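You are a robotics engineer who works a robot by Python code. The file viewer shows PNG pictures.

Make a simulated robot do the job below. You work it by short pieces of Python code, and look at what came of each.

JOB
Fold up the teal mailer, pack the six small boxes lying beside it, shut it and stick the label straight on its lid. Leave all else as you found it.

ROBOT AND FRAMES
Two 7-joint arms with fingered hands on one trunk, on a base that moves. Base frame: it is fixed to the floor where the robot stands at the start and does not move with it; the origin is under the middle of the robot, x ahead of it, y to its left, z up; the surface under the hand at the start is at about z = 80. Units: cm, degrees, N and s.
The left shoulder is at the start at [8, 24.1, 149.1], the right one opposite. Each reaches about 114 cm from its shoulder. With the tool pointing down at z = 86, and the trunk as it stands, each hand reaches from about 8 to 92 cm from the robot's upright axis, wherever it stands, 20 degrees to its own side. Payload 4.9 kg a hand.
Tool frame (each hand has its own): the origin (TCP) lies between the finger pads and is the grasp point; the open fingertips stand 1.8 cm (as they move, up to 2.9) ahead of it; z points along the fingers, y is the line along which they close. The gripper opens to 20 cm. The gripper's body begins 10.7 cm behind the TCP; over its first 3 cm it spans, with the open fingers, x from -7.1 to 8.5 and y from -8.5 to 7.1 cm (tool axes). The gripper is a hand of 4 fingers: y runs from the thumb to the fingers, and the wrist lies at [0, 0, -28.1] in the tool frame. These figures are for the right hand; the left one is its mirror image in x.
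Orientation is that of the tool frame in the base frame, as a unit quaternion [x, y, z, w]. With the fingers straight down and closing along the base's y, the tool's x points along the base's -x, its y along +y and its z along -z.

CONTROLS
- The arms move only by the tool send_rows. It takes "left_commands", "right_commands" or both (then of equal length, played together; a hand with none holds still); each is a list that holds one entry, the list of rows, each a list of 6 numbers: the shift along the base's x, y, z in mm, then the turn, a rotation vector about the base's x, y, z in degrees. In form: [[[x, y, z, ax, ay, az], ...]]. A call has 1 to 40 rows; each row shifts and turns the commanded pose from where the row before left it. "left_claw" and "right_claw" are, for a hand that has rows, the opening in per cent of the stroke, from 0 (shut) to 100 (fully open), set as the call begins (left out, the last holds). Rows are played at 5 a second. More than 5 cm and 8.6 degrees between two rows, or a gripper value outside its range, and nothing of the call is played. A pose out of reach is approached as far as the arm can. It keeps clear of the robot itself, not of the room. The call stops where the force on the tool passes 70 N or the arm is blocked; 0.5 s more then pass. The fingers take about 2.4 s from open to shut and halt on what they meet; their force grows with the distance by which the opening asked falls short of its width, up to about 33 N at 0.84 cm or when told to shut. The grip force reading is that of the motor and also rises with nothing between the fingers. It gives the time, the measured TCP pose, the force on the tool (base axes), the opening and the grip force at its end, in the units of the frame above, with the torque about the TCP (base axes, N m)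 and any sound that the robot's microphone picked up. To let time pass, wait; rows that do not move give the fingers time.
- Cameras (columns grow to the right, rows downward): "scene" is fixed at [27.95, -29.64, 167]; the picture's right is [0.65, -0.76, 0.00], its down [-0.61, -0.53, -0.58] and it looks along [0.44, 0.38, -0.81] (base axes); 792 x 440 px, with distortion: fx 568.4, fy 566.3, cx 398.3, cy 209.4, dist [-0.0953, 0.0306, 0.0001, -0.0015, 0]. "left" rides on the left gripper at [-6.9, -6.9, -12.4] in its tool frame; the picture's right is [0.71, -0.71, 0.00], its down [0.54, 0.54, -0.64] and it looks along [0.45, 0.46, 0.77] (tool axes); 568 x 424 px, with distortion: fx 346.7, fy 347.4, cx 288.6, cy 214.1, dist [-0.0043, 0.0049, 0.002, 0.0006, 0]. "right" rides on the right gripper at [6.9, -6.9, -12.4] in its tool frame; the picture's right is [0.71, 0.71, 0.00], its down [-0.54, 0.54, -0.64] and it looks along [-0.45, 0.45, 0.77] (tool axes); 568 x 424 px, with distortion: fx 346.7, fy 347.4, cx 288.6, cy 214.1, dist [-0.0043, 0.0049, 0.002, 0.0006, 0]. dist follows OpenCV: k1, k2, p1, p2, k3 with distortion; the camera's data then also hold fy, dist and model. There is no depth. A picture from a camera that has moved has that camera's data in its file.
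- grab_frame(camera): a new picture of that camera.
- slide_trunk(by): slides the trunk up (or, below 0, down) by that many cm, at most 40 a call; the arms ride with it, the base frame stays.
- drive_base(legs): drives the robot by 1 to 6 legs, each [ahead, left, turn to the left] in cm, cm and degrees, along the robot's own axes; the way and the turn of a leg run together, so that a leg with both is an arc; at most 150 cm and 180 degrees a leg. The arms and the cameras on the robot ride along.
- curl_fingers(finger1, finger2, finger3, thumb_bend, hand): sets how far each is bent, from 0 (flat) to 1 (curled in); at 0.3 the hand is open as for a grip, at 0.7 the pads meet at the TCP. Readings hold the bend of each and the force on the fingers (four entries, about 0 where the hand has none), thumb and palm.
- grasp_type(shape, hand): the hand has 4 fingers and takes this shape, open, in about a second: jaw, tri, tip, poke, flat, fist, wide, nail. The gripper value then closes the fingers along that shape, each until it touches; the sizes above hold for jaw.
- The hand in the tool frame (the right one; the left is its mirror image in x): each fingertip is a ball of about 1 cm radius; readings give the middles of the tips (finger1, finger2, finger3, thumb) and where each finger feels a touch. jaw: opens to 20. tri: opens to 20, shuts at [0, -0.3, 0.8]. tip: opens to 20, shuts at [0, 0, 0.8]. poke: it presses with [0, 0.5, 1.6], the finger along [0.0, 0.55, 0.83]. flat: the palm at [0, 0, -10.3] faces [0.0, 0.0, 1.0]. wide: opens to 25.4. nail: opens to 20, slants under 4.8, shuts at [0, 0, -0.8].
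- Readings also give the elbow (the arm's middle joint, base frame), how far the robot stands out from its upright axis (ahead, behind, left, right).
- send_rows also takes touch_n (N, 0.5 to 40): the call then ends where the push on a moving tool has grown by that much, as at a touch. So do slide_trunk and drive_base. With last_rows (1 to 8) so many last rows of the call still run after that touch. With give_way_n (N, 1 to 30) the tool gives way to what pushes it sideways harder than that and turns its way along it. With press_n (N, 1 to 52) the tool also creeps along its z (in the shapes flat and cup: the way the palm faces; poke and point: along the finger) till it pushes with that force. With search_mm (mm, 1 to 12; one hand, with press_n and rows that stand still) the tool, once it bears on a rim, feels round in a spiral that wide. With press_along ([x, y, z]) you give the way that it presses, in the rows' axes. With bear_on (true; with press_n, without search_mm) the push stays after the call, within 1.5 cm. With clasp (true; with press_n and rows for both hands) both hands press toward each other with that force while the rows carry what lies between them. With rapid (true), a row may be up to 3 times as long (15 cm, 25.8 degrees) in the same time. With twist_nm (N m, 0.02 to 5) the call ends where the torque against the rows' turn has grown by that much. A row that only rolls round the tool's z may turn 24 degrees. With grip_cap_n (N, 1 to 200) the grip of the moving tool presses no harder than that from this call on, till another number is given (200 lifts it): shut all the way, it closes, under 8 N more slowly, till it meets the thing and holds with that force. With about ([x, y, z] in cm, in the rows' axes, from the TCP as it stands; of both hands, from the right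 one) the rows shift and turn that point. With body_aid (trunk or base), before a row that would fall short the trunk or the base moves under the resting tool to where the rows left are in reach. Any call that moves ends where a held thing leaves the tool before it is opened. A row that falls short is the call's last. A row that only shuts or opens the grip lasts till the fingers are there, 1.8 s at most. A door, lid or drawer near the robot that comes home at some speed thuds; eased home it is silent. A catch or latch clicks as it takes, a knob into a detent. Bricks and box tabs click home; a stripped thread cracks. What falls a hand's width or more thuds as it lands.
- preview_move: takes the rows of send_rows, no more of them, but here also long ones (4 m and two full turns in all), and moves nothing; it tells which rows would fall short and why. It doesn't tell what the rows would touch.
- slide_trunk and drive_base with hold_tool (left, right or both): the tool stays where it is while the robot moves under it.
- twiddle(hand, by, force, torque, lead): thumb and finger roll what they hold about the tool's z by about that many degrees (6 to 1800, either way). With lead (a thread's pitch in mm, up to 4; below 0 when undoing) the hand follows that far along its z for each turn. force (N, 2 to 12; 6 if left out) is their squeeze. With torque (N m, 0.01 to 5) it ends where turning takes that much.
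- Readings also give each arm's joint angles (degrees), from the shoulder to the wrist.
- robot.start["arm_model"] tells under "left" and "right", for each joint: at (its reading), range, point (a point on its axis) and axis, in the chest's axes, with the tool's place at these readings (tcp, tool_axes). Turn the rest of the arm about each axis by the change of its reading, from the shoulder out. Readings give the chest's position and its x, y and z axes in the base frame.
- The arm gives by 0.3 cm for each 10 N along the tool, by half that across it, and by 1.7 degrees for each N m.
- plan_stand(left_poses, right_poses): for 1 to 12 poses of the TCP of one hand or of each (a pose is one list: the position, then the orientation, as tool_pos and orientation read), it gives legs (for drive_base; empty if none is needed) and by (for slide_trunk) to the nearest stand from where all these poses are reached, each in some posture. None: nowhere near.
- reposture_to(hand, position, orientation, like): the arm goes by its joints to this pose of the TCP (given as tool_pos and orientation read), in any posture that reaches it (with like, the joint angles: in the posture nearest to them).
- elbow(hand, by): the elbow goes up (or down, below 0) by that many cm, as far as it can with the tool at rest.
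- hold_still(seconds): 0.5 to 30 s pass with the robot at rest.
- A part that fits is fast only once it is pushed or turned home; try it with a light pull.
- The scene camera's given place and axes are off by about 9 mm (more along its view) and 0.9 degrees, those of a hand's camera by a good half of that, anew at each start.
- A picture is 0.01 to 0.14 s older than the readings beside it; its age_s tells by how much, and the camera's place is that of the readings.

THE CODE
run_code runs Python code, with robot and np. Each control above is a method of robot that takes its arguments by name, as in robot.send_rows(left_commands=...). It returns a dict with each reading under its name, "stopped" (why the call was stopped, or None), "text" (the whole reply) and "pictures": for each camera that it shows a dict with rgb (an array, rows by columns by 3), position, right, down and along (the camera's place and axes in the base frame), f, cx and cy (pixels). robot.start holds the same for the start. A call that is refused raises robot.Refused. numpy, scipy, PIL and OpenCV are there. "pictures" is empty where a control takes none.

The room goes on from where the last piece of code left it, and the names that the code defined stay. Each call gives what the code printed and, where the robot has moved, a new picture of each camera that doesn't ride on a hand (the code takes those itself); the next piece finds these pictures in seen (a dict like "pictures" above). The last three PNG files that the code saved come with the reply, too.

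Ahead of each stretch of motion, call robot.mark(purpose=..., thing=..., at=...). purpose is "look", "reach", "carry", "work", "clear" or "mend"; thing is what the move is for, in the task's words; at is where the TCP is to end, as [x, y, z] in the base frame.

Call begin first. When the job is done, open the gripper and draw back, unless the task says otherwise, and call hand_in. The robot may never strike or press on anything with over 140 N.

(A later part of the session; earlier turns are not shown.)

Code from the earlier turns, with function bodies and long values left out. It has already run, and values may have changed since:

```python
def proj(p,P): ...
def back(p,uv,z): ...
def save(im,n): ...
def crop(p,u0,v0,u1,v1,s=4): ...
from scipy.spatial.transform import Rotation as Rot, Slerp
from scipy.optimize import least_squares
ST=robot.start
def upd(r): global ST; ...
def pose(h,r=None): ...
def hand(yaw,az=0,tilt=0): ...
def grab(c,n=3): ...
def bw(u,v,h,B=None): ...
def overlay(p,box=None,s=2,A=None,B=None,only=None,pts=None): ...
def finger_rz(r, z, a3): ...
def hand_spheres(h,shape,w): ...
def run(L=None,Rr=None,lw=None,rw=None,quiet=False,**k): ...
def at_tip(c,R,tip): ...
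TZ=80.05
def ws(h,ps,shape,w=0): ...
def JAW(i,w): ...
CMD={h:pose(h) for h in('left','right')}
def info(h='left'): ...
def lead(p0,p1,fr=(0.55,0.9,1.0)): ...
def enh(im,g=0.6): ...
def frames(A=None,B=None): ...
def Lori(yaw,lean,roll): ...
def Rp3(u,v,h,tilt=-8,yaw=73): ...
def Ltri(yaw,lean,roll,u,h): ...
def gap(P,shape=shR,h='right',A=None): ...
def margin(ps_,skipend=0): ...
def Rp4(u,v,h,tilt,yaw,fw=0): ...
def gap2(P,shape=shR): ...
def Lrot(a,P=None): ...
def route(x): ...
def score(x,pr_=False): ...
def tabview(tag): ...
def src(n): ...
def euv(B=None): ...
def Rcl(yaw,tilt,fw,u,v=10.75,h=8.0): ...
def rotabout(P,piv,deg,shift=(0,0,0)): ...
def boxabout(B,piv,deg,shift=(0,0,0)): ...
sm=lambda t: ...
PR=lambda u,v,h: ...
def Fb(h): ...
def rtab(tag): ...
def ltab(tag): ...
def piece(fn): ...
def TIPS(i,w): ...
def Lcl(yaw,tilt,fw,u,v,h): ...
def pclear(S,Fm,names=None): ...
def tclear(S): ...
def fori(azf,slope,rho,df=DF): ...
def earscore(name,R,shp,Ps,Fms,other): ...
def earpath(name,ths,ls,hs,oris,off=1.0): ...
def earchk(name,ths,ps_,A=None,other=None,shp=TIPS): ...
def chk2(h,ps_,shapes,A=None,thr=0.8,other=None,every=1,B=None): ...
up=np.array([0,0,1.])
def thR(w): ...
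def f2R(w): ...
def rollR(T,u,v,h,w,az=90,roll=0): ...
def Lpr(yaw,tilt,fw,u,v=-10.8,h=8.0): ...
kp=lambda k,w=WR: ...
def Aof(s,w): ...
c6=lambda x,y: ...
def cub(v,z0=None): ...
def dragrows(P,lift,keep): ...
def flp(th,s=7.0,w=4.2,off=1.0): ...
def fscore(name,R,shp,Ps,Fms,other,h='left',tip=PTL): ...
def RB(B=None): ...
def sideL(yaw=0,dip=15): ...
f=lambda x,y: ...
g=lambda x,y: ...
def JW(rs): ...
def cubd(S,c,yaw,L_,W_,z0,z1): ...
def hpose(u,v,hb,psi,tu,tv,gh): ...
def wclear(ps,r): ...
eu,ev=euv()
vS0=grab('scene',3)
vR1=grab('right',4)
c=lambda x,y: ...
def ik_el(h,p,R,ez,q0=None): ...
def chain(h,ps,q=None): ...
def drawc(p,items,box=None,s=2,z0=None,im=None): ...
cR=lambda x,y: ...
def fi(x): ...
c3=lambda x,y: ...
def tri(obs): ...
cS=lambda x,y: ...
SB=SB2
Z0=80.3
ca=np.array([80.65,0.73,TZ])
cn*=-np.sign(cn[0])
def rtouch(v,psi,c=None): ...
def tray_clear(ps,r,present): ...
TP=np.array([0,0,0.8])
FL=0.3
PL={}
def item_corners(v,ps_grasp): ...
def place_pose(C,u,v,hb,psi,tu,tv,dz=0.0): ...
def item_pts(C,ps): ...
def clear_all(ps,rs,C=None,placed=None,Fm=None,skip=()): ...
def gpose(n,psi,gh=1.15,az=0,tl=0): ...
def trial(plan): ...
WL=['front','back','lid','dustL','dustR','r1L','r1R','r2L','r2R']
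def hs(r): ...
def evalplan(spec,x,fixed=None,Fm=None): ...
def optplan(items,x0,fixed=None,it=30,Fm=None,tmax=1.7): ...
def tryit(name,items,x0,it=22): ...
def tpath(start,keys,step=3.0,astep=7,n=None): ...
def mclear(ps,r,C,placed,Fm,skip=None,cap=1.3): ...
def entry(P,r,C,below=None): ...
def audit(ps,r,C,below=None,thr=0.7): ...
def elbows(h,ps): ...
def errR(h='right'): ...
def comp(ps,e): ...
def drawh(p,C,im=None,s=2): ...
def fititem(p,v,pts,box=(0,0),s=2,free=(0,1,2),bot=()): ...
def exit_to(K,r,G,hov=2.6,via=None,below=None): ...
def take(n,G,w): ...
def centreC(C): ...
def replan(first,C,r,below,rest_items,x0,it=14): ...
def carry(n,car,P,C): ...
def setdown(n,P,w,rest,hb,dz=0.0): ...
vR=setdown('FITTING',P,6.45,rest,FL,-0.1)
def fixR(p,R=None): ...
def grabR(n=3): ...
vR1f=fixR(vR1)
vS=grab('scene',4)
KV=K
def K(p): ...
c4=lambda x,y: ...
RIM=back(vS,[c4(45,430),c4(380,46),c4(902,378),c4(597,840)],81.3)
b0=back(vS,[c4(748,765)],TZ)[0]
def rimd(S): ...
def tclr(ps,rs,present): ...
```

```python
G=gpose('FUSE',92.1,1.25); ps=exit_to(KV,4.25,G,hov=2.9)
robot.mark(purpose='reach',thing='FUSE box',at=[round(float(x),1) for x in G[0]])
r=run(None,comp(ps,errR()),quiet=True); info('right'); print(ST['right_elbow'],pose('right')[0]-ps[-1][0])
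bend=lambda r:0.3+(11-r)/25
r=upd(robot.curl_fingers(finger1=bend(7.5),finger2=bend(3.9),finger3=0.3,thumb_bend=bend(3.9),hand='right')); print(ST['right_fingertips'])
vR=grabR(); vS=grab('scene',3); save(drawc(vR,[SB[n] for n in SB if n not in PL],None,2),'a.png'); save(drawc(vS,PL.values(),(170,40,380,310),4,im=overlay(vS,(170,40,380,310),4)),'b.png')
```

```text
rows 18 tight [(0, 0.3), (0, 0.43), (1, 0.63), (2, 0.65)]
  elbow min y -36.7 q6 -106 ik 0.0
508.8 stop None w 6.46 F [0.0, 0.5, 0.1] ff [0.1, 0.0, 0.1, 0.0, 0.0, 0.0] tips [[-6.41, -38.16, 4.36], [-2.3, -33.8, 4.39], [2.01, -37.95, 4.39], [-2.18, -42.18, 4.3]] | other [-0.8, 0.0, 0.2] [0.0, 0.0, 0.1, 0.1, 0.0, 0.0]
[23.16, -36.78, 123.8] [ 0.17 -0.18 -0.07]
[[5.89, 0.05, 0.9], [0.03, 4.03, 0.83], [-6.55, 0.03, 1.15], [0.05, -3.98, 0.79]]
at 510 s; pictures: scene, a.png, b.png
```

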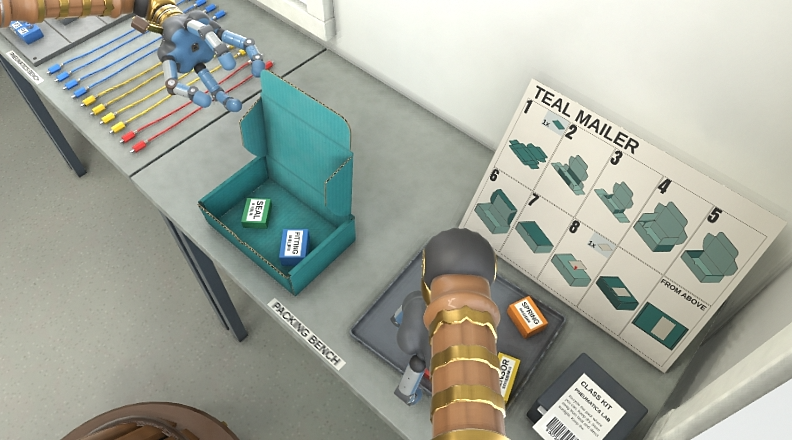

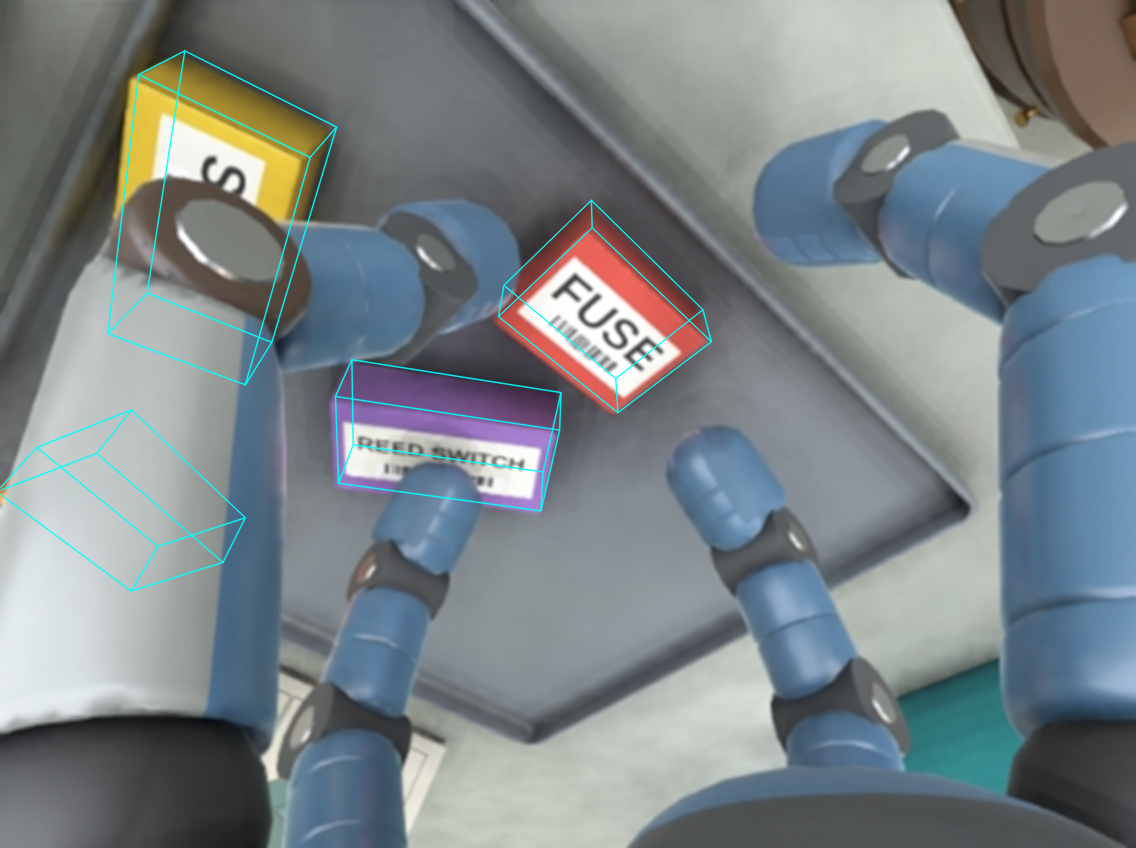

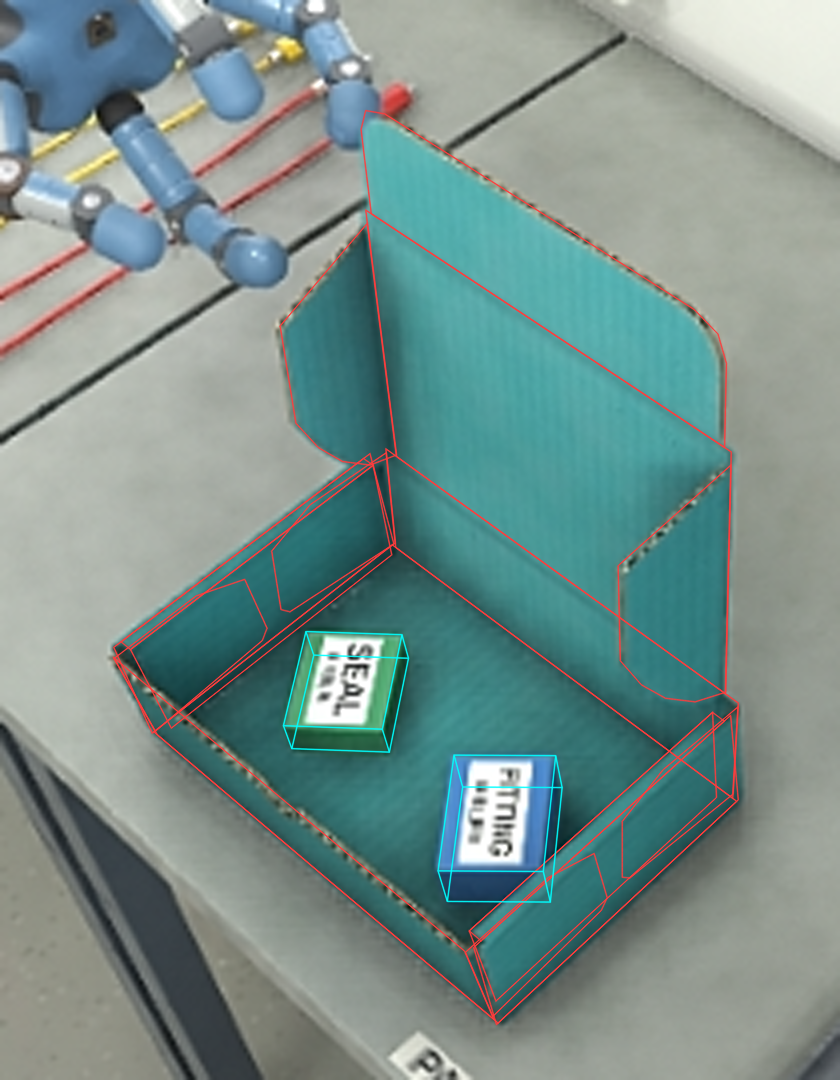

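```python
cur=pose('right'); mid=(G[0]+up*1.85,G[1])
run(None,comp(lead(cur,mid,np.linspace(0.1,1,8)),errR()),quiet=True,grip_cap_n=22); print(ST['right_fingertips'],ST['right_elbow'])
if abs(ST['right_fingertips'][2][0])>10.1:
    run(None,comp(lead(pose('right'),G,(0.5,0.87,1.0)),errR()),quiet=True); info('right'); print(pose('right')[0]-G[0])
    if max(ST['right_finger forces'])<4:
        upd(robot.curl_fingers(finger2=0.7,thumb_bend=0.7,hand='right')); info('right'); print(ST['right_fingertips'],ST.get('right_touch'))
vR=grabR(); save(drawc(vR,[SB[n] for n in SB if n not in PL],None,2),'a.png')
```

```text
[[7.46, -0.02, 0.75], [0.03, 4.03, 0.83], [-10.84, -0.02, 0.78], [0.05, -3.98, 0.79]] [23.18, -36.25, 123.44]
513.2 stop None w 6.95 F [0.3, -0.3, 0.5] ff [0.0, 0.0, 0.0, 0.0, 0.0, 0.0] tips [[-9.81, -37.94, 1.61], [-2.46, -33.76, 1.54], [8.48, -37.61, 1.58], [-2.33, -41.77, 1.56]] | other [0.0, -0.3, 0.7] [0.0, 0.0, 0.1, 0.0, 0.0, 0.0]
[0.02 0.03 0.06]
514.5 stop None w 6.38 F [-0.8, -2.6, 12.8] ff [0.0, 12.2, 0.0, 0.2, 10.1, 0.0] tips [[-9.69, -38.06, 2.12], [-2.21, -34.45, 1.45], [8.6, -37.73, 2.12], [-2.17, -40.22, 1.47]] | other [1.2, 0.2, 0.0] [0.0, 0.1, 0.1, 0.0, 0.0, 0.1]
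[[7.46, -0.02, 0.75], [-0.09, 3.46, 1.4], [-10.84, -0.02, 0.78], [-0.02, -2.31, 1.43]] [None, [-0.05, 3.11, 1.91], None, [0.01, -1.93, 1.83]]
at 514 s; pictures: scene, a.png
```

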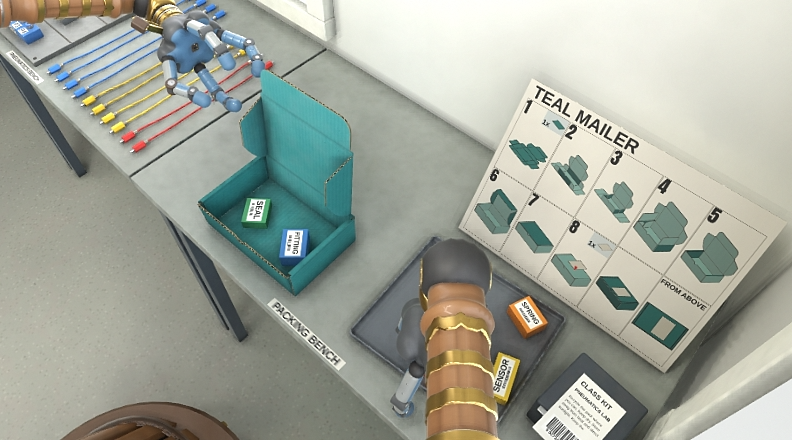

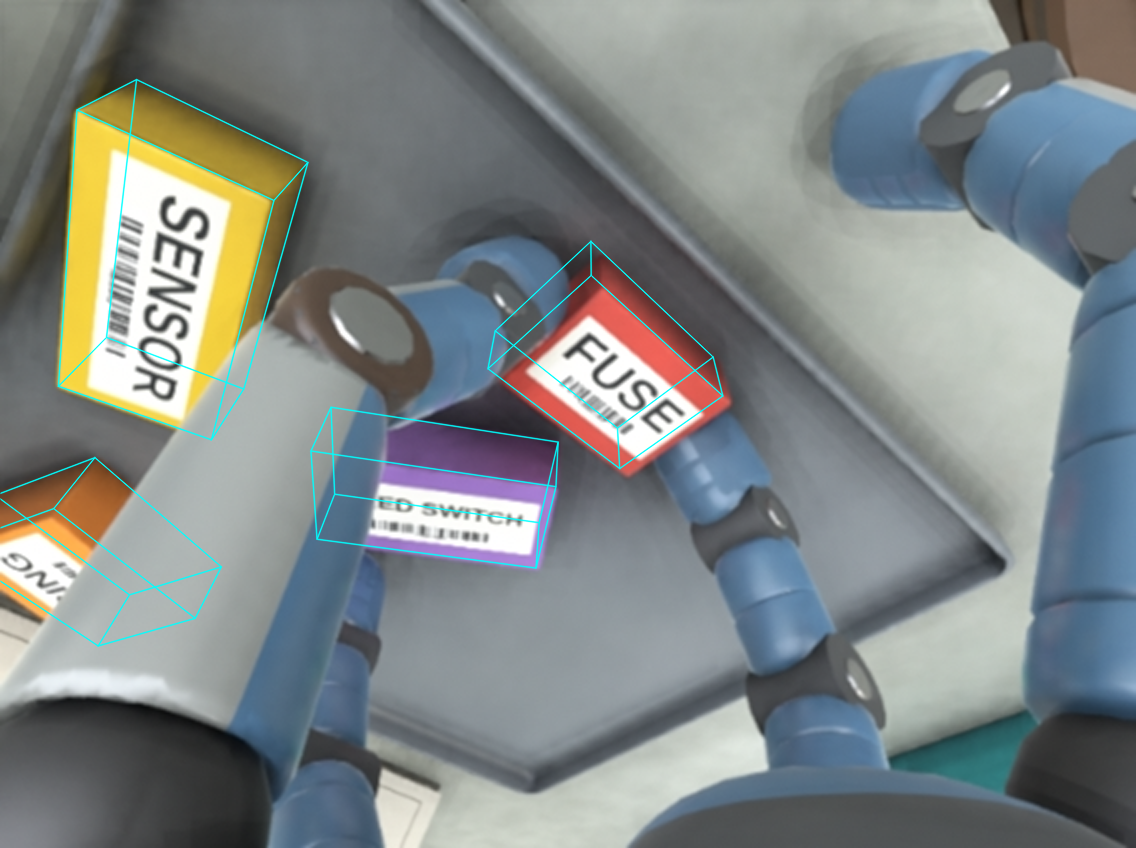

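```python
c0=CMD['right']; robot.mark(purpose='carry',thing='FUSE box',at=[round(float(x),1) for x in bw(-0.4,5,4.5)])
r=run(None,[(c0[0]+up*z+np.array([0.3,1,0])*y_,c0[1]) for z,y_ in((0.6,0),(1.6,0),(3.0,0.4),(4.0,1.6),(4.5,2.6))],quiet=True); info('right'); print(ST['right_fingertips'],ST.get('right_touch'),ST['right_bend'],ST['right_elbow'])
vR=grabR(); save(crop(vR,170,80,420,290,4),'a.png')
```

```text
516.0 stop None w 6.02 F [0.9, -0.2, -0.7] ff [0.0, 5.6, 0.0, 0.1, 5.7, 0.1] tips [[-8.98, -35.22, 6.14], [-1.63, -30.38, 5.01], [9.32, -34.89, 6.11], [-1.53, -35.97, 6.08]] | other [-0.1, 0.1, 0.7] [0.1, 0.0, 0.0, 0.0, 0.1, 0.0]
[[7.46, -0.02, 0.75], [0.02, 4.68, 1.88], [-10.84, -0.02, 0.78], [0.03, -0.91, 0.81]] [None, [-0.08, 4.32, 1.83], None, [0.03, -0.21, 0.97]] [0.44, 0.53, 0.3, 0.7] [25.06, -35.65, 123.82]
at 516 s; pictures: scene, a.png
```

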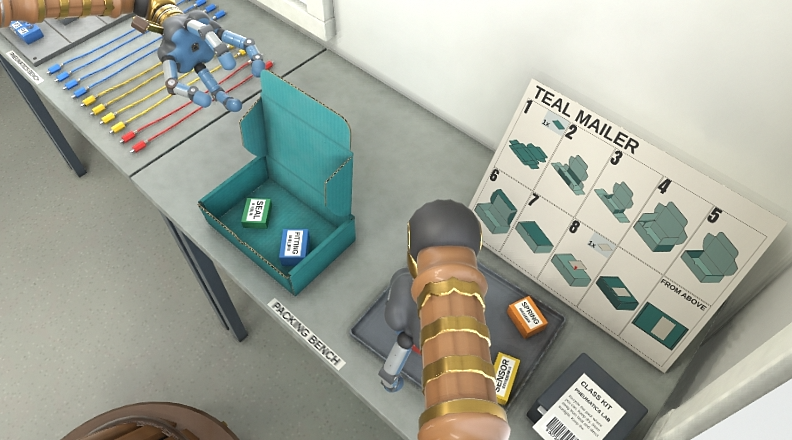

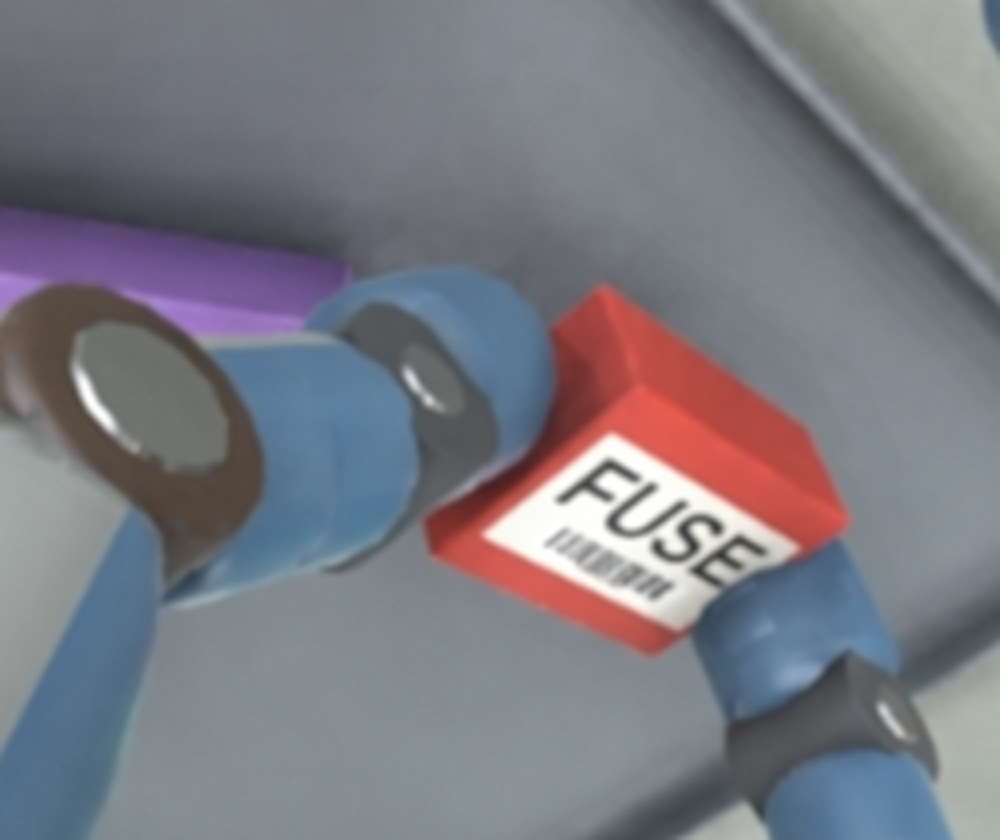

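```python
def fitheld(p,dims,C0,top,bot,box,s):
    cv_=lambda x,y:np.array([box[0]+(x+.5)/s-.5,box[1]+(y+.5)/s-.5]); ps=pose('right'); c=C0.mean(0); a=proj(p,ps[1].apply(C0)+ps[0]); o=[]
    for off,pp in((0,top),(4,bot)):
        for q in pp: o.append((off+int(np.linalg.norm(a[off:off+4]-cv_(*q),axis=1).argmin()),cv_(*q)))
    mk=lambda x:Rot.from_rotvec(x[3:6]).apply(C0-c)+c+x[:3]
    s_=least_squares(lambda x:np.concatenate([proj(p,ps[1].apply(mk(x)[i])+ps[0])[0]-uv for i,uv in o]+[x*0.3]),np.zeros(6)); print([i for i,_ in o],s_.x[:3].round(2),np.degrees(s_.x[3:]).round(1),np.abs(s_.fun).max().round(1)); return mk(s_.x)
C0=item_corners(SB['FUSE'],G); C0=Rot.from_euler('x',11,degrees=True).apply(C0-C0.mean(0))+[0,2.05,1.6]
C=fitheld(vR,None,C0,[(638,385),(850,520),(432,548),(655,655)],[(603,283),(805,440)],(170,80),4); print(C.round(2))
Cc=C.mean(0); ez=C[4:].mean(0)-C[:4].mean(0); ez/=np.linalg.norm(ez); print('depth below top of tips',[(round(float((np.array(t)-C[:4].mean(0))@ez),2)) for t in ST['right_fingertips']])
```

```text
[1, 2, 0, 3, 5, 6] [-0.18  0.02  0.45] [ 4.3 -0.4 -0.5] 1.3
[[-1.9   0.12  0.63]
 [ 1.52  0.09  0.65]
 [ 1.56  4.47  1.85]
 [-1.87  4.51  1.83]
 [-1.91 -0.32  2.25]
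 [ 1.51 -0.36  2.27]
 [ 1.55  4.03  3.47]
 [-1.88  4.06  3.45]]
depth below top of tips [0.07, -0.02, 0.25, 0.42]
at 516 s; pictures: none, as the robot has not moved
```

```python
PL['SEAL'][:2]-=[0.06,-0.07]; PL['FITTING'][:2]-=[0.06,-0.07]; PL['FITTING'][5]=2.62
GR=gpose('REED',-9.2,1.2); CR=item_corners(SB['REED'],GR); PR,restR=place_pose(CR,-0.65,0.2,FL,46,0,0); SR=hs(4.1).copy(); SR[:,:3]=PR[1].apply(SR[:,:3])+PR[0]
hb=FL+1.8; out=[]
for psi in(35,45,55,65,75,90,105):
    for u in(-1,-0.4,0.2,0.8):
        for v in(5.0,5.3,5.6,5.9):
            for tl in(11,15):
                a=np.radians(psi); P_,rest_=place_pose(C,u,v,hb,psi,tl*np.cos(a),tl*np.sin(a)); c=clear_all(P_,[3.0,5.6,3.0,2.0],None,{'F':PL['FITTING']})
                cr=cubd(SR,rest_[:2],rest_[2],4.55,3.43,TZ,TZ+hb+1.65).min(); off=np.linalg.norm(np.array(rest_[:2])-PL['SEAL'][:2])
                out.append((round(min(min(c.values()),cr)-0.2*off,2),psi,u,v,tl,round(cr,2),list(c.items())[:2]))
for o in sorted(out,key=lambda t:-t[0])[:8]: print(o)
print(clear_all(PR,4.1,CR))
```

```text
(np.float64(0.16), 45, -0.4, 5.3, 11, np.float64(0.56), [('front:f1.1', 0.25), ('dustL:f2.0', 0.34)])
(np.float64(0.12), 45, -0.4, 5.6, 11, np.float64(0.77), [('dustL:f2.0', 0.15), ('front:f1.1', 0.25)])
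(np.float64(0.1), 45, -0.4, 5.0, 11, np.float64(0.35), [('front:f1.1', 0.25), ('dustL:f2.0', 0.57)])
(np.float64(0.09), 105, -1, 5.6, 15, np.float64(0.21), [('r1L:f2.1', 0.3), ('r2L:f2.1', 0.3)])
(np.float64(0.08), 55, 0.2, 5.6, 15, np.float64(0.35), [('front:f1.1', 0.21), ('dustL:f2.0', 0.44)])
(np.float64(0.08), 55, 0.2, 5.9, 15, np.float64(0.52), [('front:f1.1', 0.21), ('dustL:f2.0', 0.32)])
(np.float64(0.03), 55, 0.2, 5.3, 15, np.float64(0.18), [('front:f1.1', 0.21), ('dustL:f2.0', 0.61)])
(np.float64(0.02), 65, 0.2, 5.6, 15, np.float64(0.15), [('front:f1.1', 0.19), ('r1L:f2.1', 0.4)])
{'FITTING:f4.2': 0.14, 'SEAL:f2.2': 0.27, 'FITTING:item': 0.3, 'SEAL:item': 0.57}
at 516 s; pictures: none, as the robot has not moved
```

```python
RS=[2.7,5.0,3.0,1.2]
def mclear(ps,r,C,placed,Fm,skip=None,cap=1.3):
    if np.ndim(r): S=hand_spheres('right',JW(r),0)[0]; S[:,3]-=0.08
    else: S=hs(r).copy()
    S[:,:3]=ps[1].apply(S[:,:3])+ps[0]; c=[d.min()+(0.15 if nn.startswith('dust') else 0) for nn,d in pclear(S,Fm,WL+['tuck']).items()]
    for m,w in placed.items():
        if m!=skip: c.append(cubd(S,w[:2],w[2],w[3],w[4],w[6]-3,w[6]+w[5]).min())
    if C is not None:
        I=item_pts(C,ps); c+=[d.min() for d in pclear(I,Fm,['front','back','r1R','r2R','r1L','r2L','dustR','dustL']).values()]
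        for m,w in placed.items():
            if m!=skip: c.append(cubd(I,w[:2],w[2],w[3],w[4],w[6]-3,w[6]+w[5]).min())
    return np.array(c)
P,rest=place_pose(C,-0.3,5.3,hb,45,12*0.707,12*0.707); print(clear_all(P,[2.7,5.4,3.0,2.0],None,{'F':PL['FITTING']}))
KV=entry(P,RS,C,'SEAL'); KV[0]=(KV[0][0]+up*0.8-ev*2,KV[0][1]); KV[1]=(KV[1][0]+up*0.8,KV[1][1])
cur=pose('right'); leg1=tpath(cur,[KV[0]],n=11); leg2=tpath(KV[0],KV[1:-1],step=2.6); audit([KV[0]]+leg2,RS,C,'SEAL'); elbows('right',leg1+leg2)
upd(robot.curl_fingers(finger1=bend(2.7),finger3=bend(3.0),hand='right')); print(ST['right_fingertips'],ST['right_finger forces'])
if ST['right_finger forces'][1]>2:
    run(None,comp(leg1,errR()),quiet=True); info('right'); print(ST['right_fingertips'],ST.get('right_touch'),ST['right_elbow'])
vR=grabR(); save(drawh(vR,C),'a.png')
```

```text
{'front:f4.0': 0.18, 'dustL:f2.0': 0.53, 'r2L:f2.1': 1.26, 'r1L:f2.1': 1.26}
  rows 13 tight [(10, 0.67), (11, 0.68)]
  elbow min y -35.4 q6 -102 ik 0.0
[[5.26, 0.06, 1.22], [-0.02, 4.85, 1.94], [-7.08, 0.09, 1.47], [0.04, -0.74, 0.51]] [0.0, 4.5, 0.0, 0.0, 4.3, 0.0]
519.8 stop None w 3.89 F [0.3, 0.4, -0.4] ff [0.0, 4.9, 0.1, 0.0, 4.8, 0.0] tips [[-9.76, -13.38, 10.51], [-2.61, -13.73, 9.6], [-1.14, -22.08, 10.26], [-6.64, -17.64, 11.25]] | other [0.7, -0.6, 1.0] [0.0, 0.1, 0.0, 0.0, 0.0, 0.0]
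[[5.26, 0.06, 1.22], [-0.02, 4.89, 2.1], [-6.98, 0.04, 1.52], [0.04, -0.74, 0.51]] [None, [-0.05, 4.52, 1.51], None, [0.07, 0.0, 0.82]] [26.18, -24.94, 114.64]
at 520 s; pictures: scene, a.png
```

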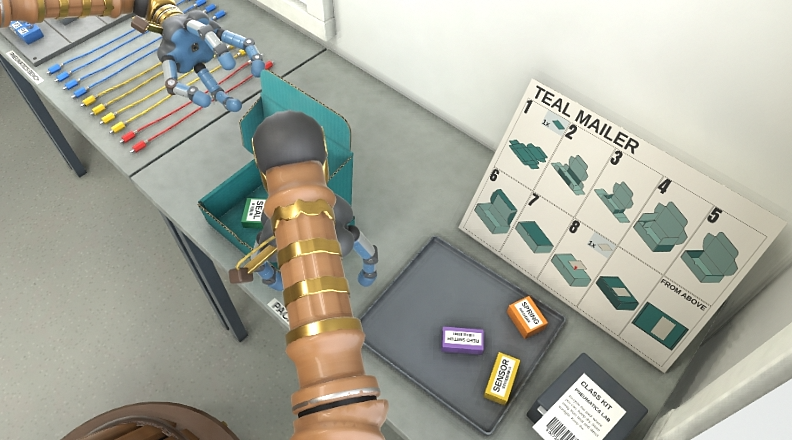

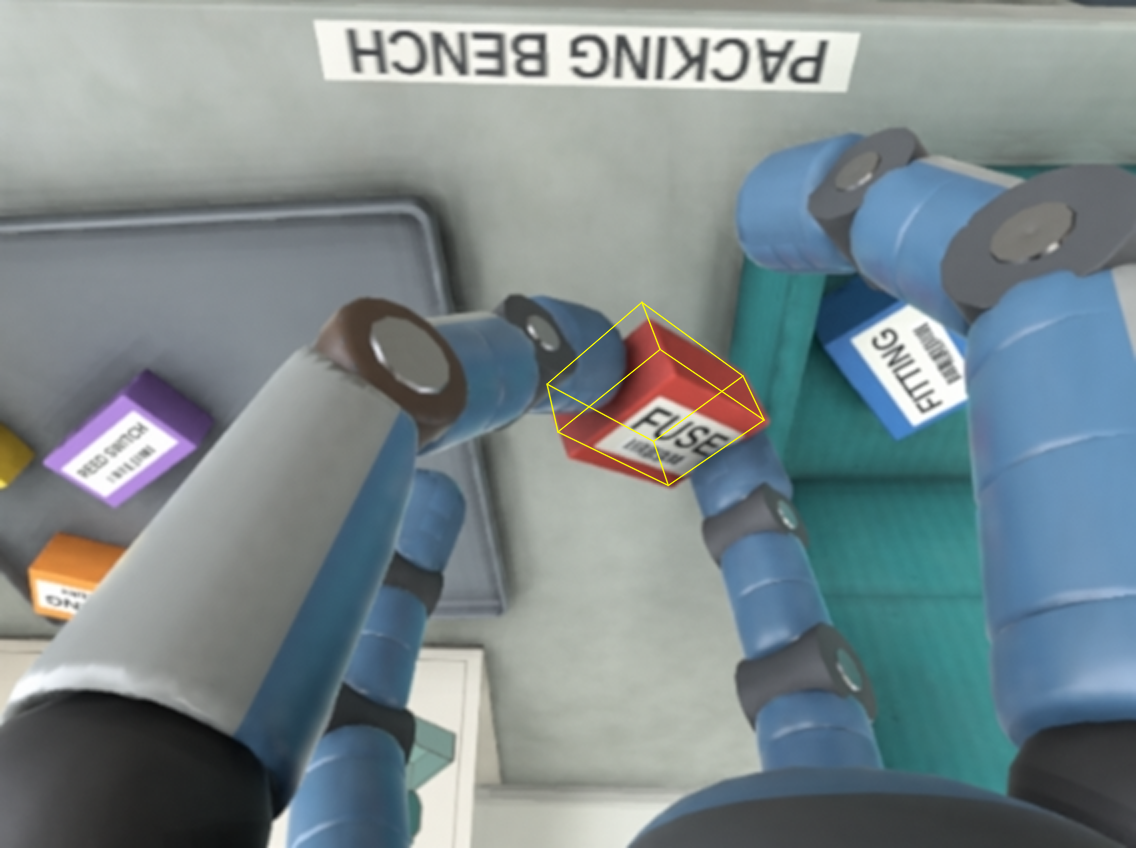

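```python
upd(robot.curl_fingers(finger1=bend(2.7),finger3=bend(3.0),hand='right')); print(ST['clock'],ST['right_fingertips'],ST['right_finger forces'],ST.get('right_touch'),ST['right_bend'])
vR=grabR(); save(crop(vR,170,80,420,290,4),'a.png')
```

```text
520.9 [[2.91, -0.03, 0.97], [-0.02, 5.62, 2.14], [-3.9, 0.02, 1.04], [0.02, 0.08, -0.09]] [0.0, 4.5, 0.0, 0.0, 4.4, 0.0] [None, [-0.07, 5.23, 1.78], None, [-0.01, 0.78, 0.27]] [0.62, 0.48, 0.58, 0.75]
at 521 s; pictures: scene, a.png
```

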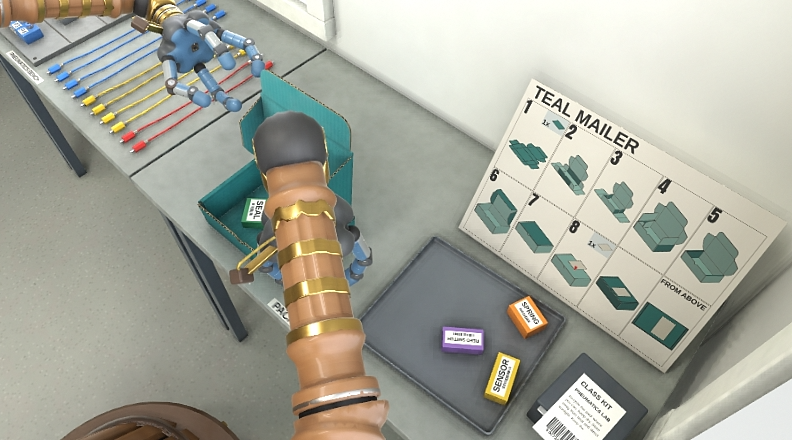

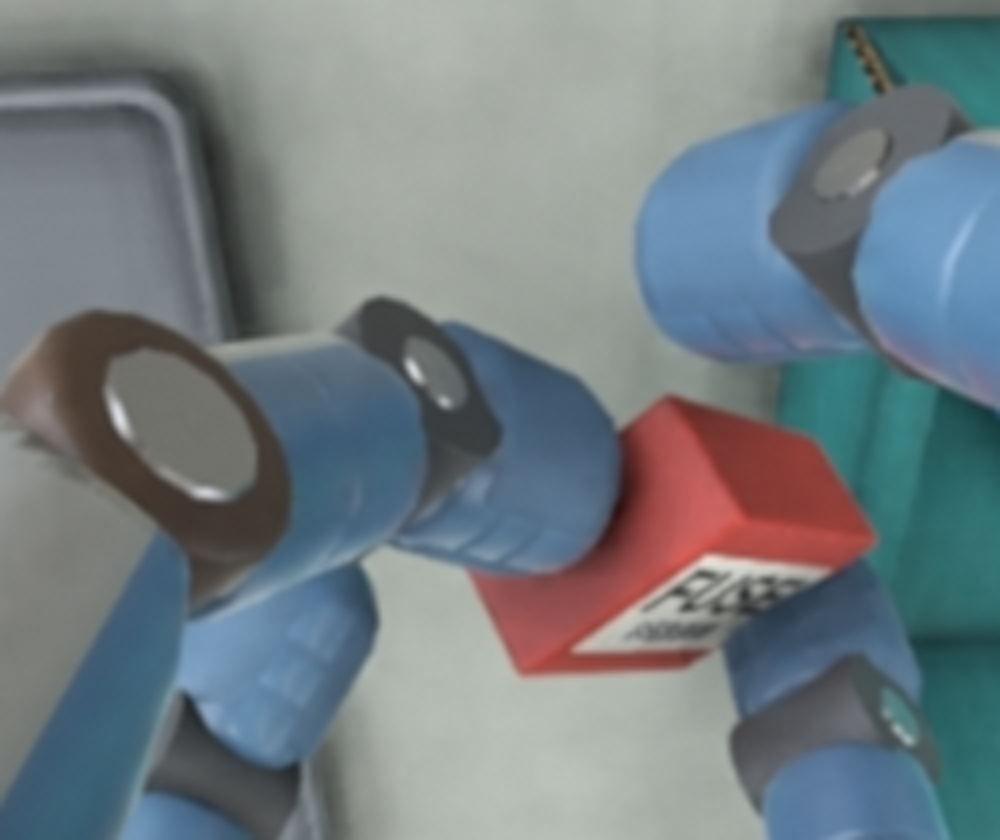

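```python
C0=Rot.from_euler('x',15,degrees=True).apply(C-C.mean(0))+[-0.15,2.9,1.3]
C=fitheld(vR,None,C0,[(746,520),(876,540),(521,672),(690,667)],[(672,396),(812,438)],(170,80),4); print(C.round(2))
ez=C[4:].mean(0)-C[:4].mean(0); ez/=np.linalg.norm(ez); print(np.degrees(np.arctan2(-ez[1],ez[2])),'depth',[(round(float((np.array(t)-C[:4].mean(0))@ez),2)) for t in ST['right_fingertips']])
def NOW(tp,a=(None,12,None,75)):
    def sh(i,w):
        r=[tp[0][0],tp[1][1],-tp[2][0],-tp[3][1]][i]
        return JAW(i,2*(r-1)) if a[i] is None else finger_rz(r,tp[i][2],a[i])
    return sh
shN=NOW(ST['right_fingertips']); S0_,lab0=hand_spheres('right',shN,0); S0_[:,3]-=0.08
S1_,_=hand_spheres('right',JW([2.9,6.6,3.9,1.0]),0); S1_[:,3]-=0.08
def cl2(P_,S_):
    S=S_.copy(); S[:,:3]=P_[1].apply(S[:,:3])+P_[0]; o={n+':'+lab0[d.argmin()]:d.min() for n,d in pclear(S,frames(),WL).items()}
    for m,w in PL.items(): d=cubd(S,w[:2],w[2],w[3],w[4],w[6]-3,w[6]+w[5]); o[m+':'+lab0[d.argmin()]]=d.min()
    o['floor']=(S[:,2]-S[:,3]).min()-TZ-0.45; return o
out=[]
for psi in(60,70,80,90,100,110,120):
    for u in(-0.9,-0.4,0.1):
        for v in(5.6,5.9,6.2):
            for tl in(22,26,30):
                a=np.radians(psi); P_,rest_=place_pose(C,u,v,hb,psi,tl*np.cos(a),tl*np.sin(a)); c=cl2(P_,S0_); c.update({k+'*':x for k,x in cl2(P_,S1_).items()}); c={k:round(float(x),2) for k,x in sorted(c.items(),key=lambda t:t[1]) if not k.startswith('SEAL:f2')}
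                cr=cubd(SR,rest_[:2],rest_[2],4.55,3.43,TZ,TZ+hb+1.65).min()
                out.append((round(min(min(c.values()),cr),2),psi,u,v,tl,round(cr,2),list(c.items())[:3]))
for o in sorted(out,key=lambda t:-t[0])[:8]: print(o)
```

```text
[1, 2, 0, 3, 5, 6] [ 0.04 -0.07 -0.01] [ 6.6 -0.7  0.8] 1.0
[[-1.78  1.51 -0.77]
 [ 1.64  1.52 -0.71]
 [ 1.59  5.16  2.02]
 [-1.84  5.15  1.96]
 [-1.8   0.51  0.57]
 [ 1.62  0.52  0.62]
 [ 1.57  4.15  3.36]
 [-1.86  4.14  3.3 ]]
36.92818663640446 depth [2.27, -0.16, 2.37, 1.38]
(-0.14, 110, -0.9, 5.6, 22, np.float64(0.17), [('lid:f3.0', -0.14), ('lid:f3.0*', -0.14), ('SEAL:f4.2*', -0.08)])
(-0.23, 100, -0.4, 5.9, 22, np.float64(-0.02), [('SEAL:f4.2*', -0.23), ('lid:f3.0', -0.2), ('lid:f3.0*', -0.2)])
(np.float64(-0.25), 100, -0.4, 5.6, 22, np.float64(-0.25), [('lid:f3.0', -0.2), ('lid:f3.0*', -0.2), ('SEAL:f4.2*', -0.03)])
(-0.28, 110, -0.9, 5.9, 22, np.float64(0.41), [('SEAL:f4.2*', -0.28), ('lid:f3.0', -0.14), ('lid:f3.0*', -0.14)])
(-0.29, 100, -0.9, 5.6, 22, np.float64(0.17), [('SEAL:f4.2*', -0.29), ('lid:f3.0', 0.3), ('lid:f3.0*', 0.3)])
(-0.31, 100, -0.4, 5.6, 26, np.float64(-0.25), [('lid:f3.0', -0.31), ('lid:f3.0*', -0.31), ('SEAL:f4.2*', -0.11)])
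(-0.32, 90, -0.4, 5.6, 22, np.float64(-0.05), [('SEAL:f4.2*', -0.32), ('front:f1.1', 0.23), ('front:f1.0*', 0.23)])
(-0.33, 110, -0.9, 5.6, 26, np.float64(0.17), [('lid:f3.0', -0.33), ('lid:f3.0*', -0.33), ('SEAL:f4.2*', -0.16)])
at 521 s; pictures: none, as the robot has not moved
```

```python
Rt=hand(45,45,15); W_=Rt.apply(C); far=W_[[6,7]].mean(0); tgt=np.array([60.5,-3.8,Z0+0.25])+2.28*np.array([0.707,0.707,0]); P=(tgt-far,Rt)
S=S0_.copy(); S[:,:3]=Rt.apply(S[:,:3])+P[0]; v=SB['REED']; print('floor',(S[:,2]-S[:,3]).min()-Z0,'rim',rimd(S).min(),'reed',cubd(S,v[:2],v[2],v[3],v[4],Z0,Z0+v[5]).min())
cur=pose('right'); ps=tpath(cur,[(P[0]+up*5+[-1.2,2,0],hand(45,45,12)),(P[0]+up*1.2,Rt),P],step=2.0); elbows('right',ps); print(len(ps))
robot.mark(purpose='mend',thing='FUSE box (slipped in the pinch)',at=[round(float(x),1) for x in P[0]])
run(None,comp(ps,errR()),quiet=True); info('right'); print(pose('right')[0]-P[0],ST['right_fingertips'])
vR=grabR(); save(drawh(vR,C),'a.png')
```

```text
floor 0.6493728256655515 rim 1.3428189056094113 reed 0.4405112049048052
  elbow min y -30.8 q6 -101 ik 0.0
11
523.4 stop None w 1.47 F [0.3, 0.0, 0.9] ff [0.0, 4.7, 0.4, 0.0, 4.8, 0.0] tips [[-1.9, -27.61, 1.67], [4.19, -25.59, 1.96], [2.73, -32.27, 1.62], [-0.21, -29.73, 2.68]] | other [-0.4, 0.1, -0.2] [0.0, 0.0, 0.0, 0.0, 0.1, 0.1]
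[ 0.1   0.04 -0.07] [[2.75, -0.05, 0.92], [-0.02, 5.62, 2.14], [-3.82, 0.04, 0.99], [0.05, -0.03, -0.12]]
at 523 s; pictures: scene, a.png
```

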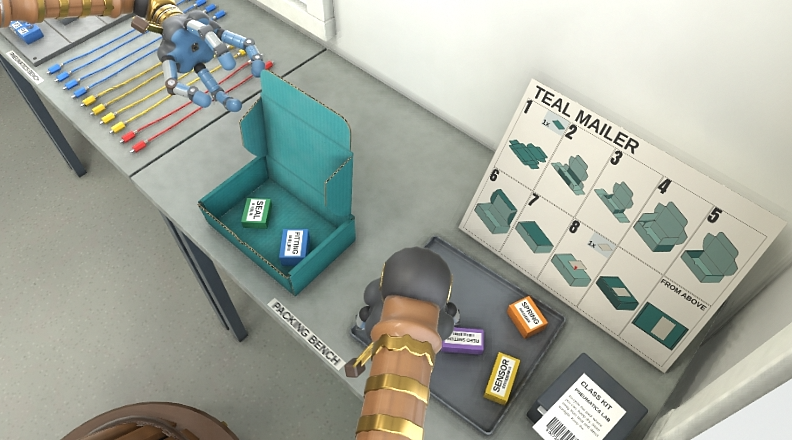

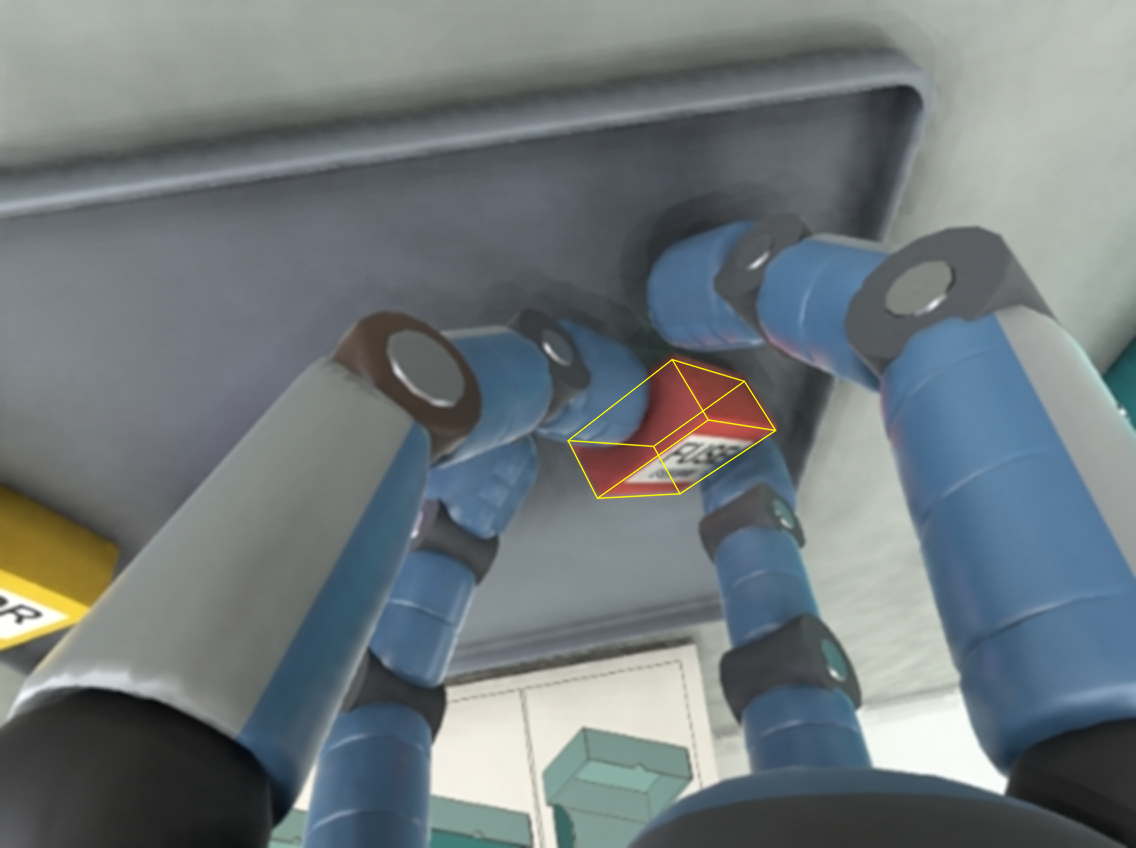

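```python
upd(robot.curl_fingers(finger2=bend(6.6),thumb_bend=bend(3.3),hand='right')); info('right'); print(ST['right_fingertips'])
vR=grabR(); SB['FUSE'][:3]=[60.5,-3.8,45]; save(drawc(vR,[SB['FUSE']],(170,80,420,290),4),'a.png')
```

```text
524.6 stop None w 2.55 F [-0.6, 0.5, 3.9] ff [0.0, 0.0, 0.0, 0.0, 3.6, 0.0] tips [[-1.87, -27.59, 1.76], [4.72, -25.01, 2.11], [2.02, -31.66, 1.79], [-2.05, -31.53, 1.46]] | other [-0.1, 0.1, 0.1] [0.1, 0.0, 0.0, 0.1, 0.0, 0.1]
[[2.72, -0.01, 0.89], [0.01, 6.39, 2.25], [-2.91, -0.02, 0.85], [0.0, -2.85, 0.43]]
at 525 s; pictures: scene, a.png
```

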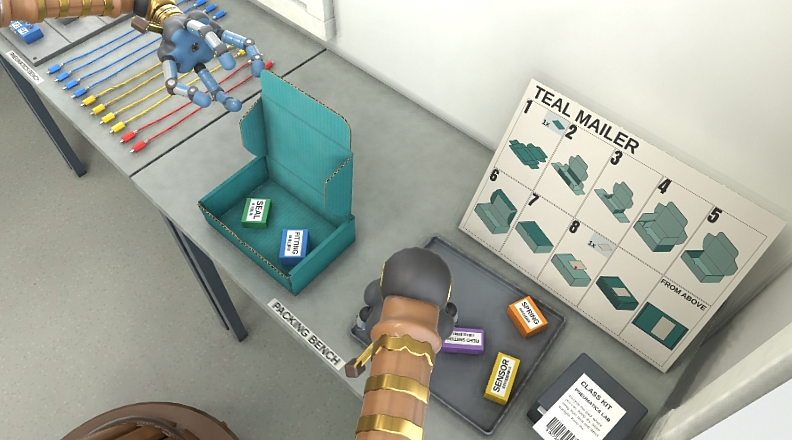

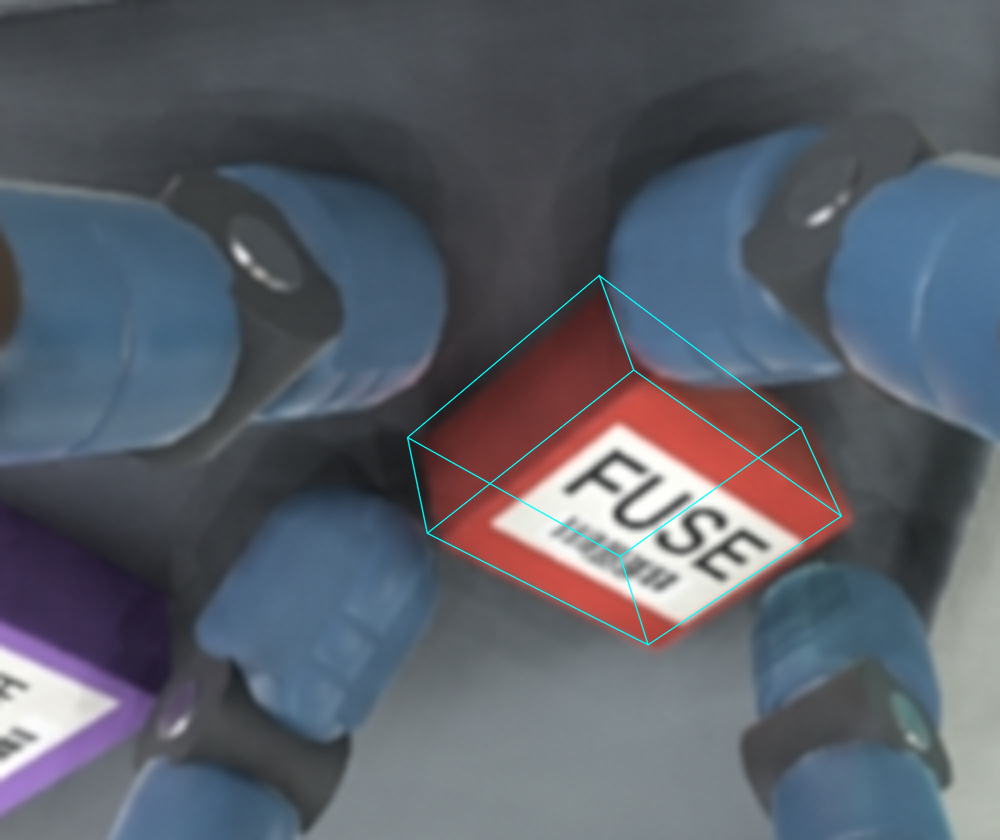

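```python
w=fititem(vR,np.r_[SB['FUSE'],Z0],[(852,520),(652,652),(436,540)],(170,80),4); SB['FUSE'][:3]=w[:3]
G=gpose('FUSE',w[2],1.2); print(tclr(G,[3.9]*4,['REED']))
cur=pose('right'); sl=Slerp([0,1],Rot.concatenate([cur[1],G[1]])); c_=cur[0]+cur[1].apply(TP); g_=G[0]+G[1].apply(TP)
ps=[at_tip(c_+(g_-c_)*a+up*z,sl(b),TP) for a,z,b in((0.12,0.7,0.05),(0.45,1.4,0.3),(0.8,1.6,0.65),(0.97,1.3,0.92),(1,0.7,1),(1,0.2,1),(1,0,1))]
robot.mark(purpose='mend',thing='FUSE box (take it anew)',at=[round(float(x),1) for x in G[0]])
e=errR(); e=(e[0]-[0,0,0.12],e[1]); run(None,comp(ps,e),rw=5.8,quiet=True); info('right'); print(pose('right')[0]-G[0],ST['right_fingertips'])
vR=grabR(); save(drawc(vR,[SB['FUSE'],SB['REED']],None,2),'a.png')
```

```text
[60.66 -3.67 45.02  4.55  3.43  1.67 80.3 ] box [  1.89 -27.94   0.25] res 1.1
{'rim:f1.2': 0.24}
526.3 stop None w 5.73 F [-1.0, 0.2, 1.6] ff [0.9, 0.0, 0.0, 0.0, 0.6, 0.0] tips [[-0.77, -25.17, 1.4], [4.59, -25.31, 1.47], [4.57, -30.8, 1.54], [-0.96, -30.64, 1.42]] | other [0.4, 0.5, -0.1] [0.0, 0.0, 0.0, 0.0, 0.0, 0.1]
[-0.01 -0.04  0.01] [[3.86, 0.04, 0.85], [0.05, 3.8, 0.8], [-3.89, -0.02, 0.73], [0.06, -3.89, 0.83]]
at 526 s; pictures: scene, a.png
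```

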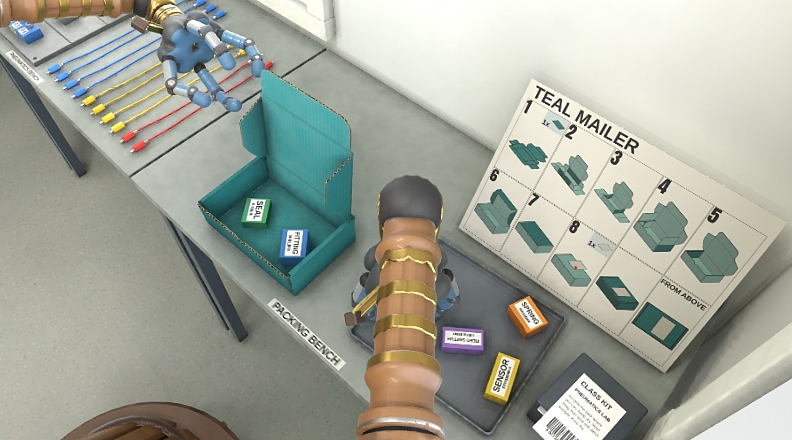

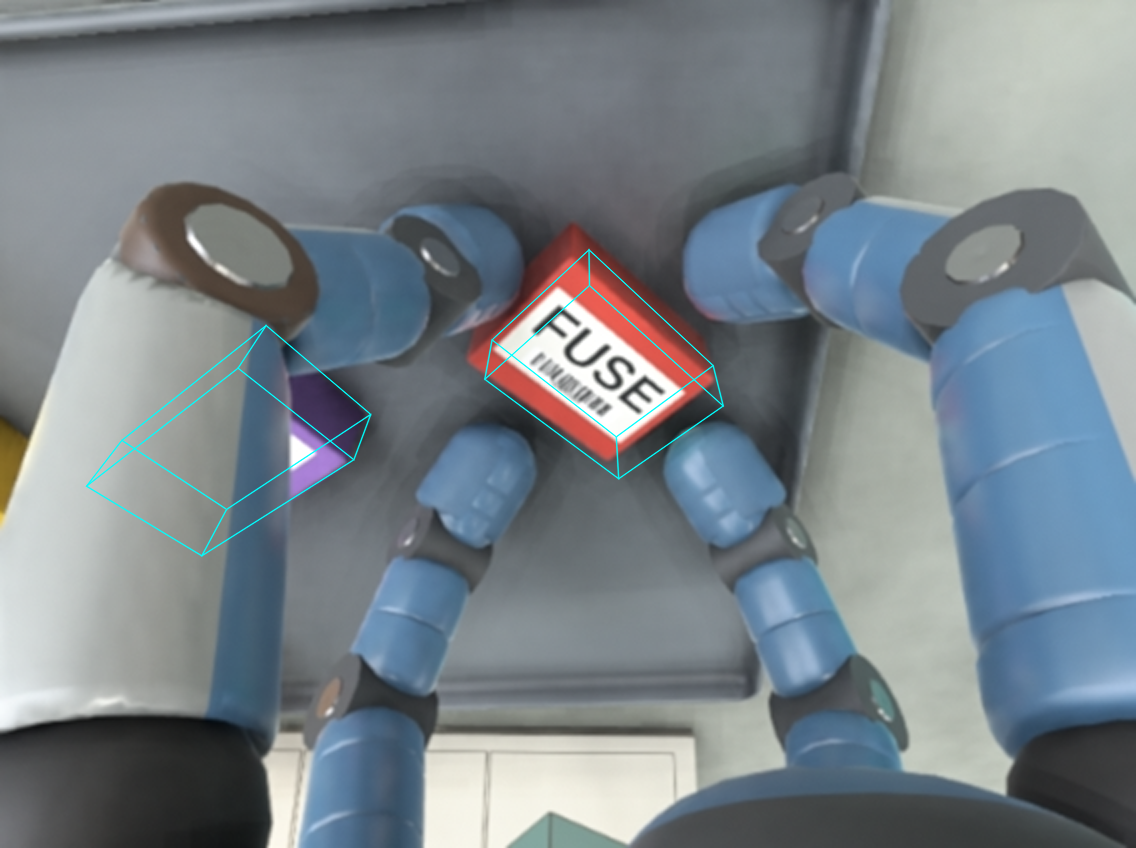

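```python
w=fititem(vR,np.r_[SB['FUSE'],Z0],[(574,258),(716,380),(610,462),(467,356)],(0,0),2); d=w[:2]-SB['FUSE'][:2]; SB['FUSE'][:3]=w[:3]
c0=CMD['right']; run(None,[(c0[0]+np.r_[d*k,0.03],c0[1]) for k in(0.7,1)],quiet=True)
upd(robot.send_rows(right_commands=[[[0]*6]*6],right_claw=0,grip_cap_n=9)); info('right'); print(ST['right_fingertips'],ST.get('right_touch'),ST['right_grasp_force'])
Gm=pose('right'); C=centreC(item_corners(SB['FUSE'],Gm)); vR=grabR(); save(drawh(vR,C),'a.png')
```

```text
[60.   -3.95 45.96  4.55  3.43  1.67 80.3 ] box [  1.23 -28.21   0.25] res 1.2
528.8 stop None w 3.81 F [-0.6, -0.7, 0.0] ff [6.9, 6.9, 8.7, 0.0, 7.5, 0.0] tips [[-0.54, -26.44, 1.48], [3.45, -25.99, 1.54], [2.96, -29.99, 1.47], [-0.91, -30.1, 1.48]] | other [0.4, 0.2, 0.3] [0.0, 0.1, 0.0, 0.0, 0.0, 0.1]
[[2.44, -0.03, 0.74], [0.0, 3.16, 0.69], [-2.54, 0.02, 0.77], [0.07, -2.84, 0.75]] [[1.81, 0.11, 0.87], [0.03, 2.44, 0.75], [-1.75, 0.05, 0.94], [0.07, -2.05, 0.72]] 8.0
centre [0.03 0.2 ] [-0.06  0.02]
at 529 s; pictures: scene, a.png
```

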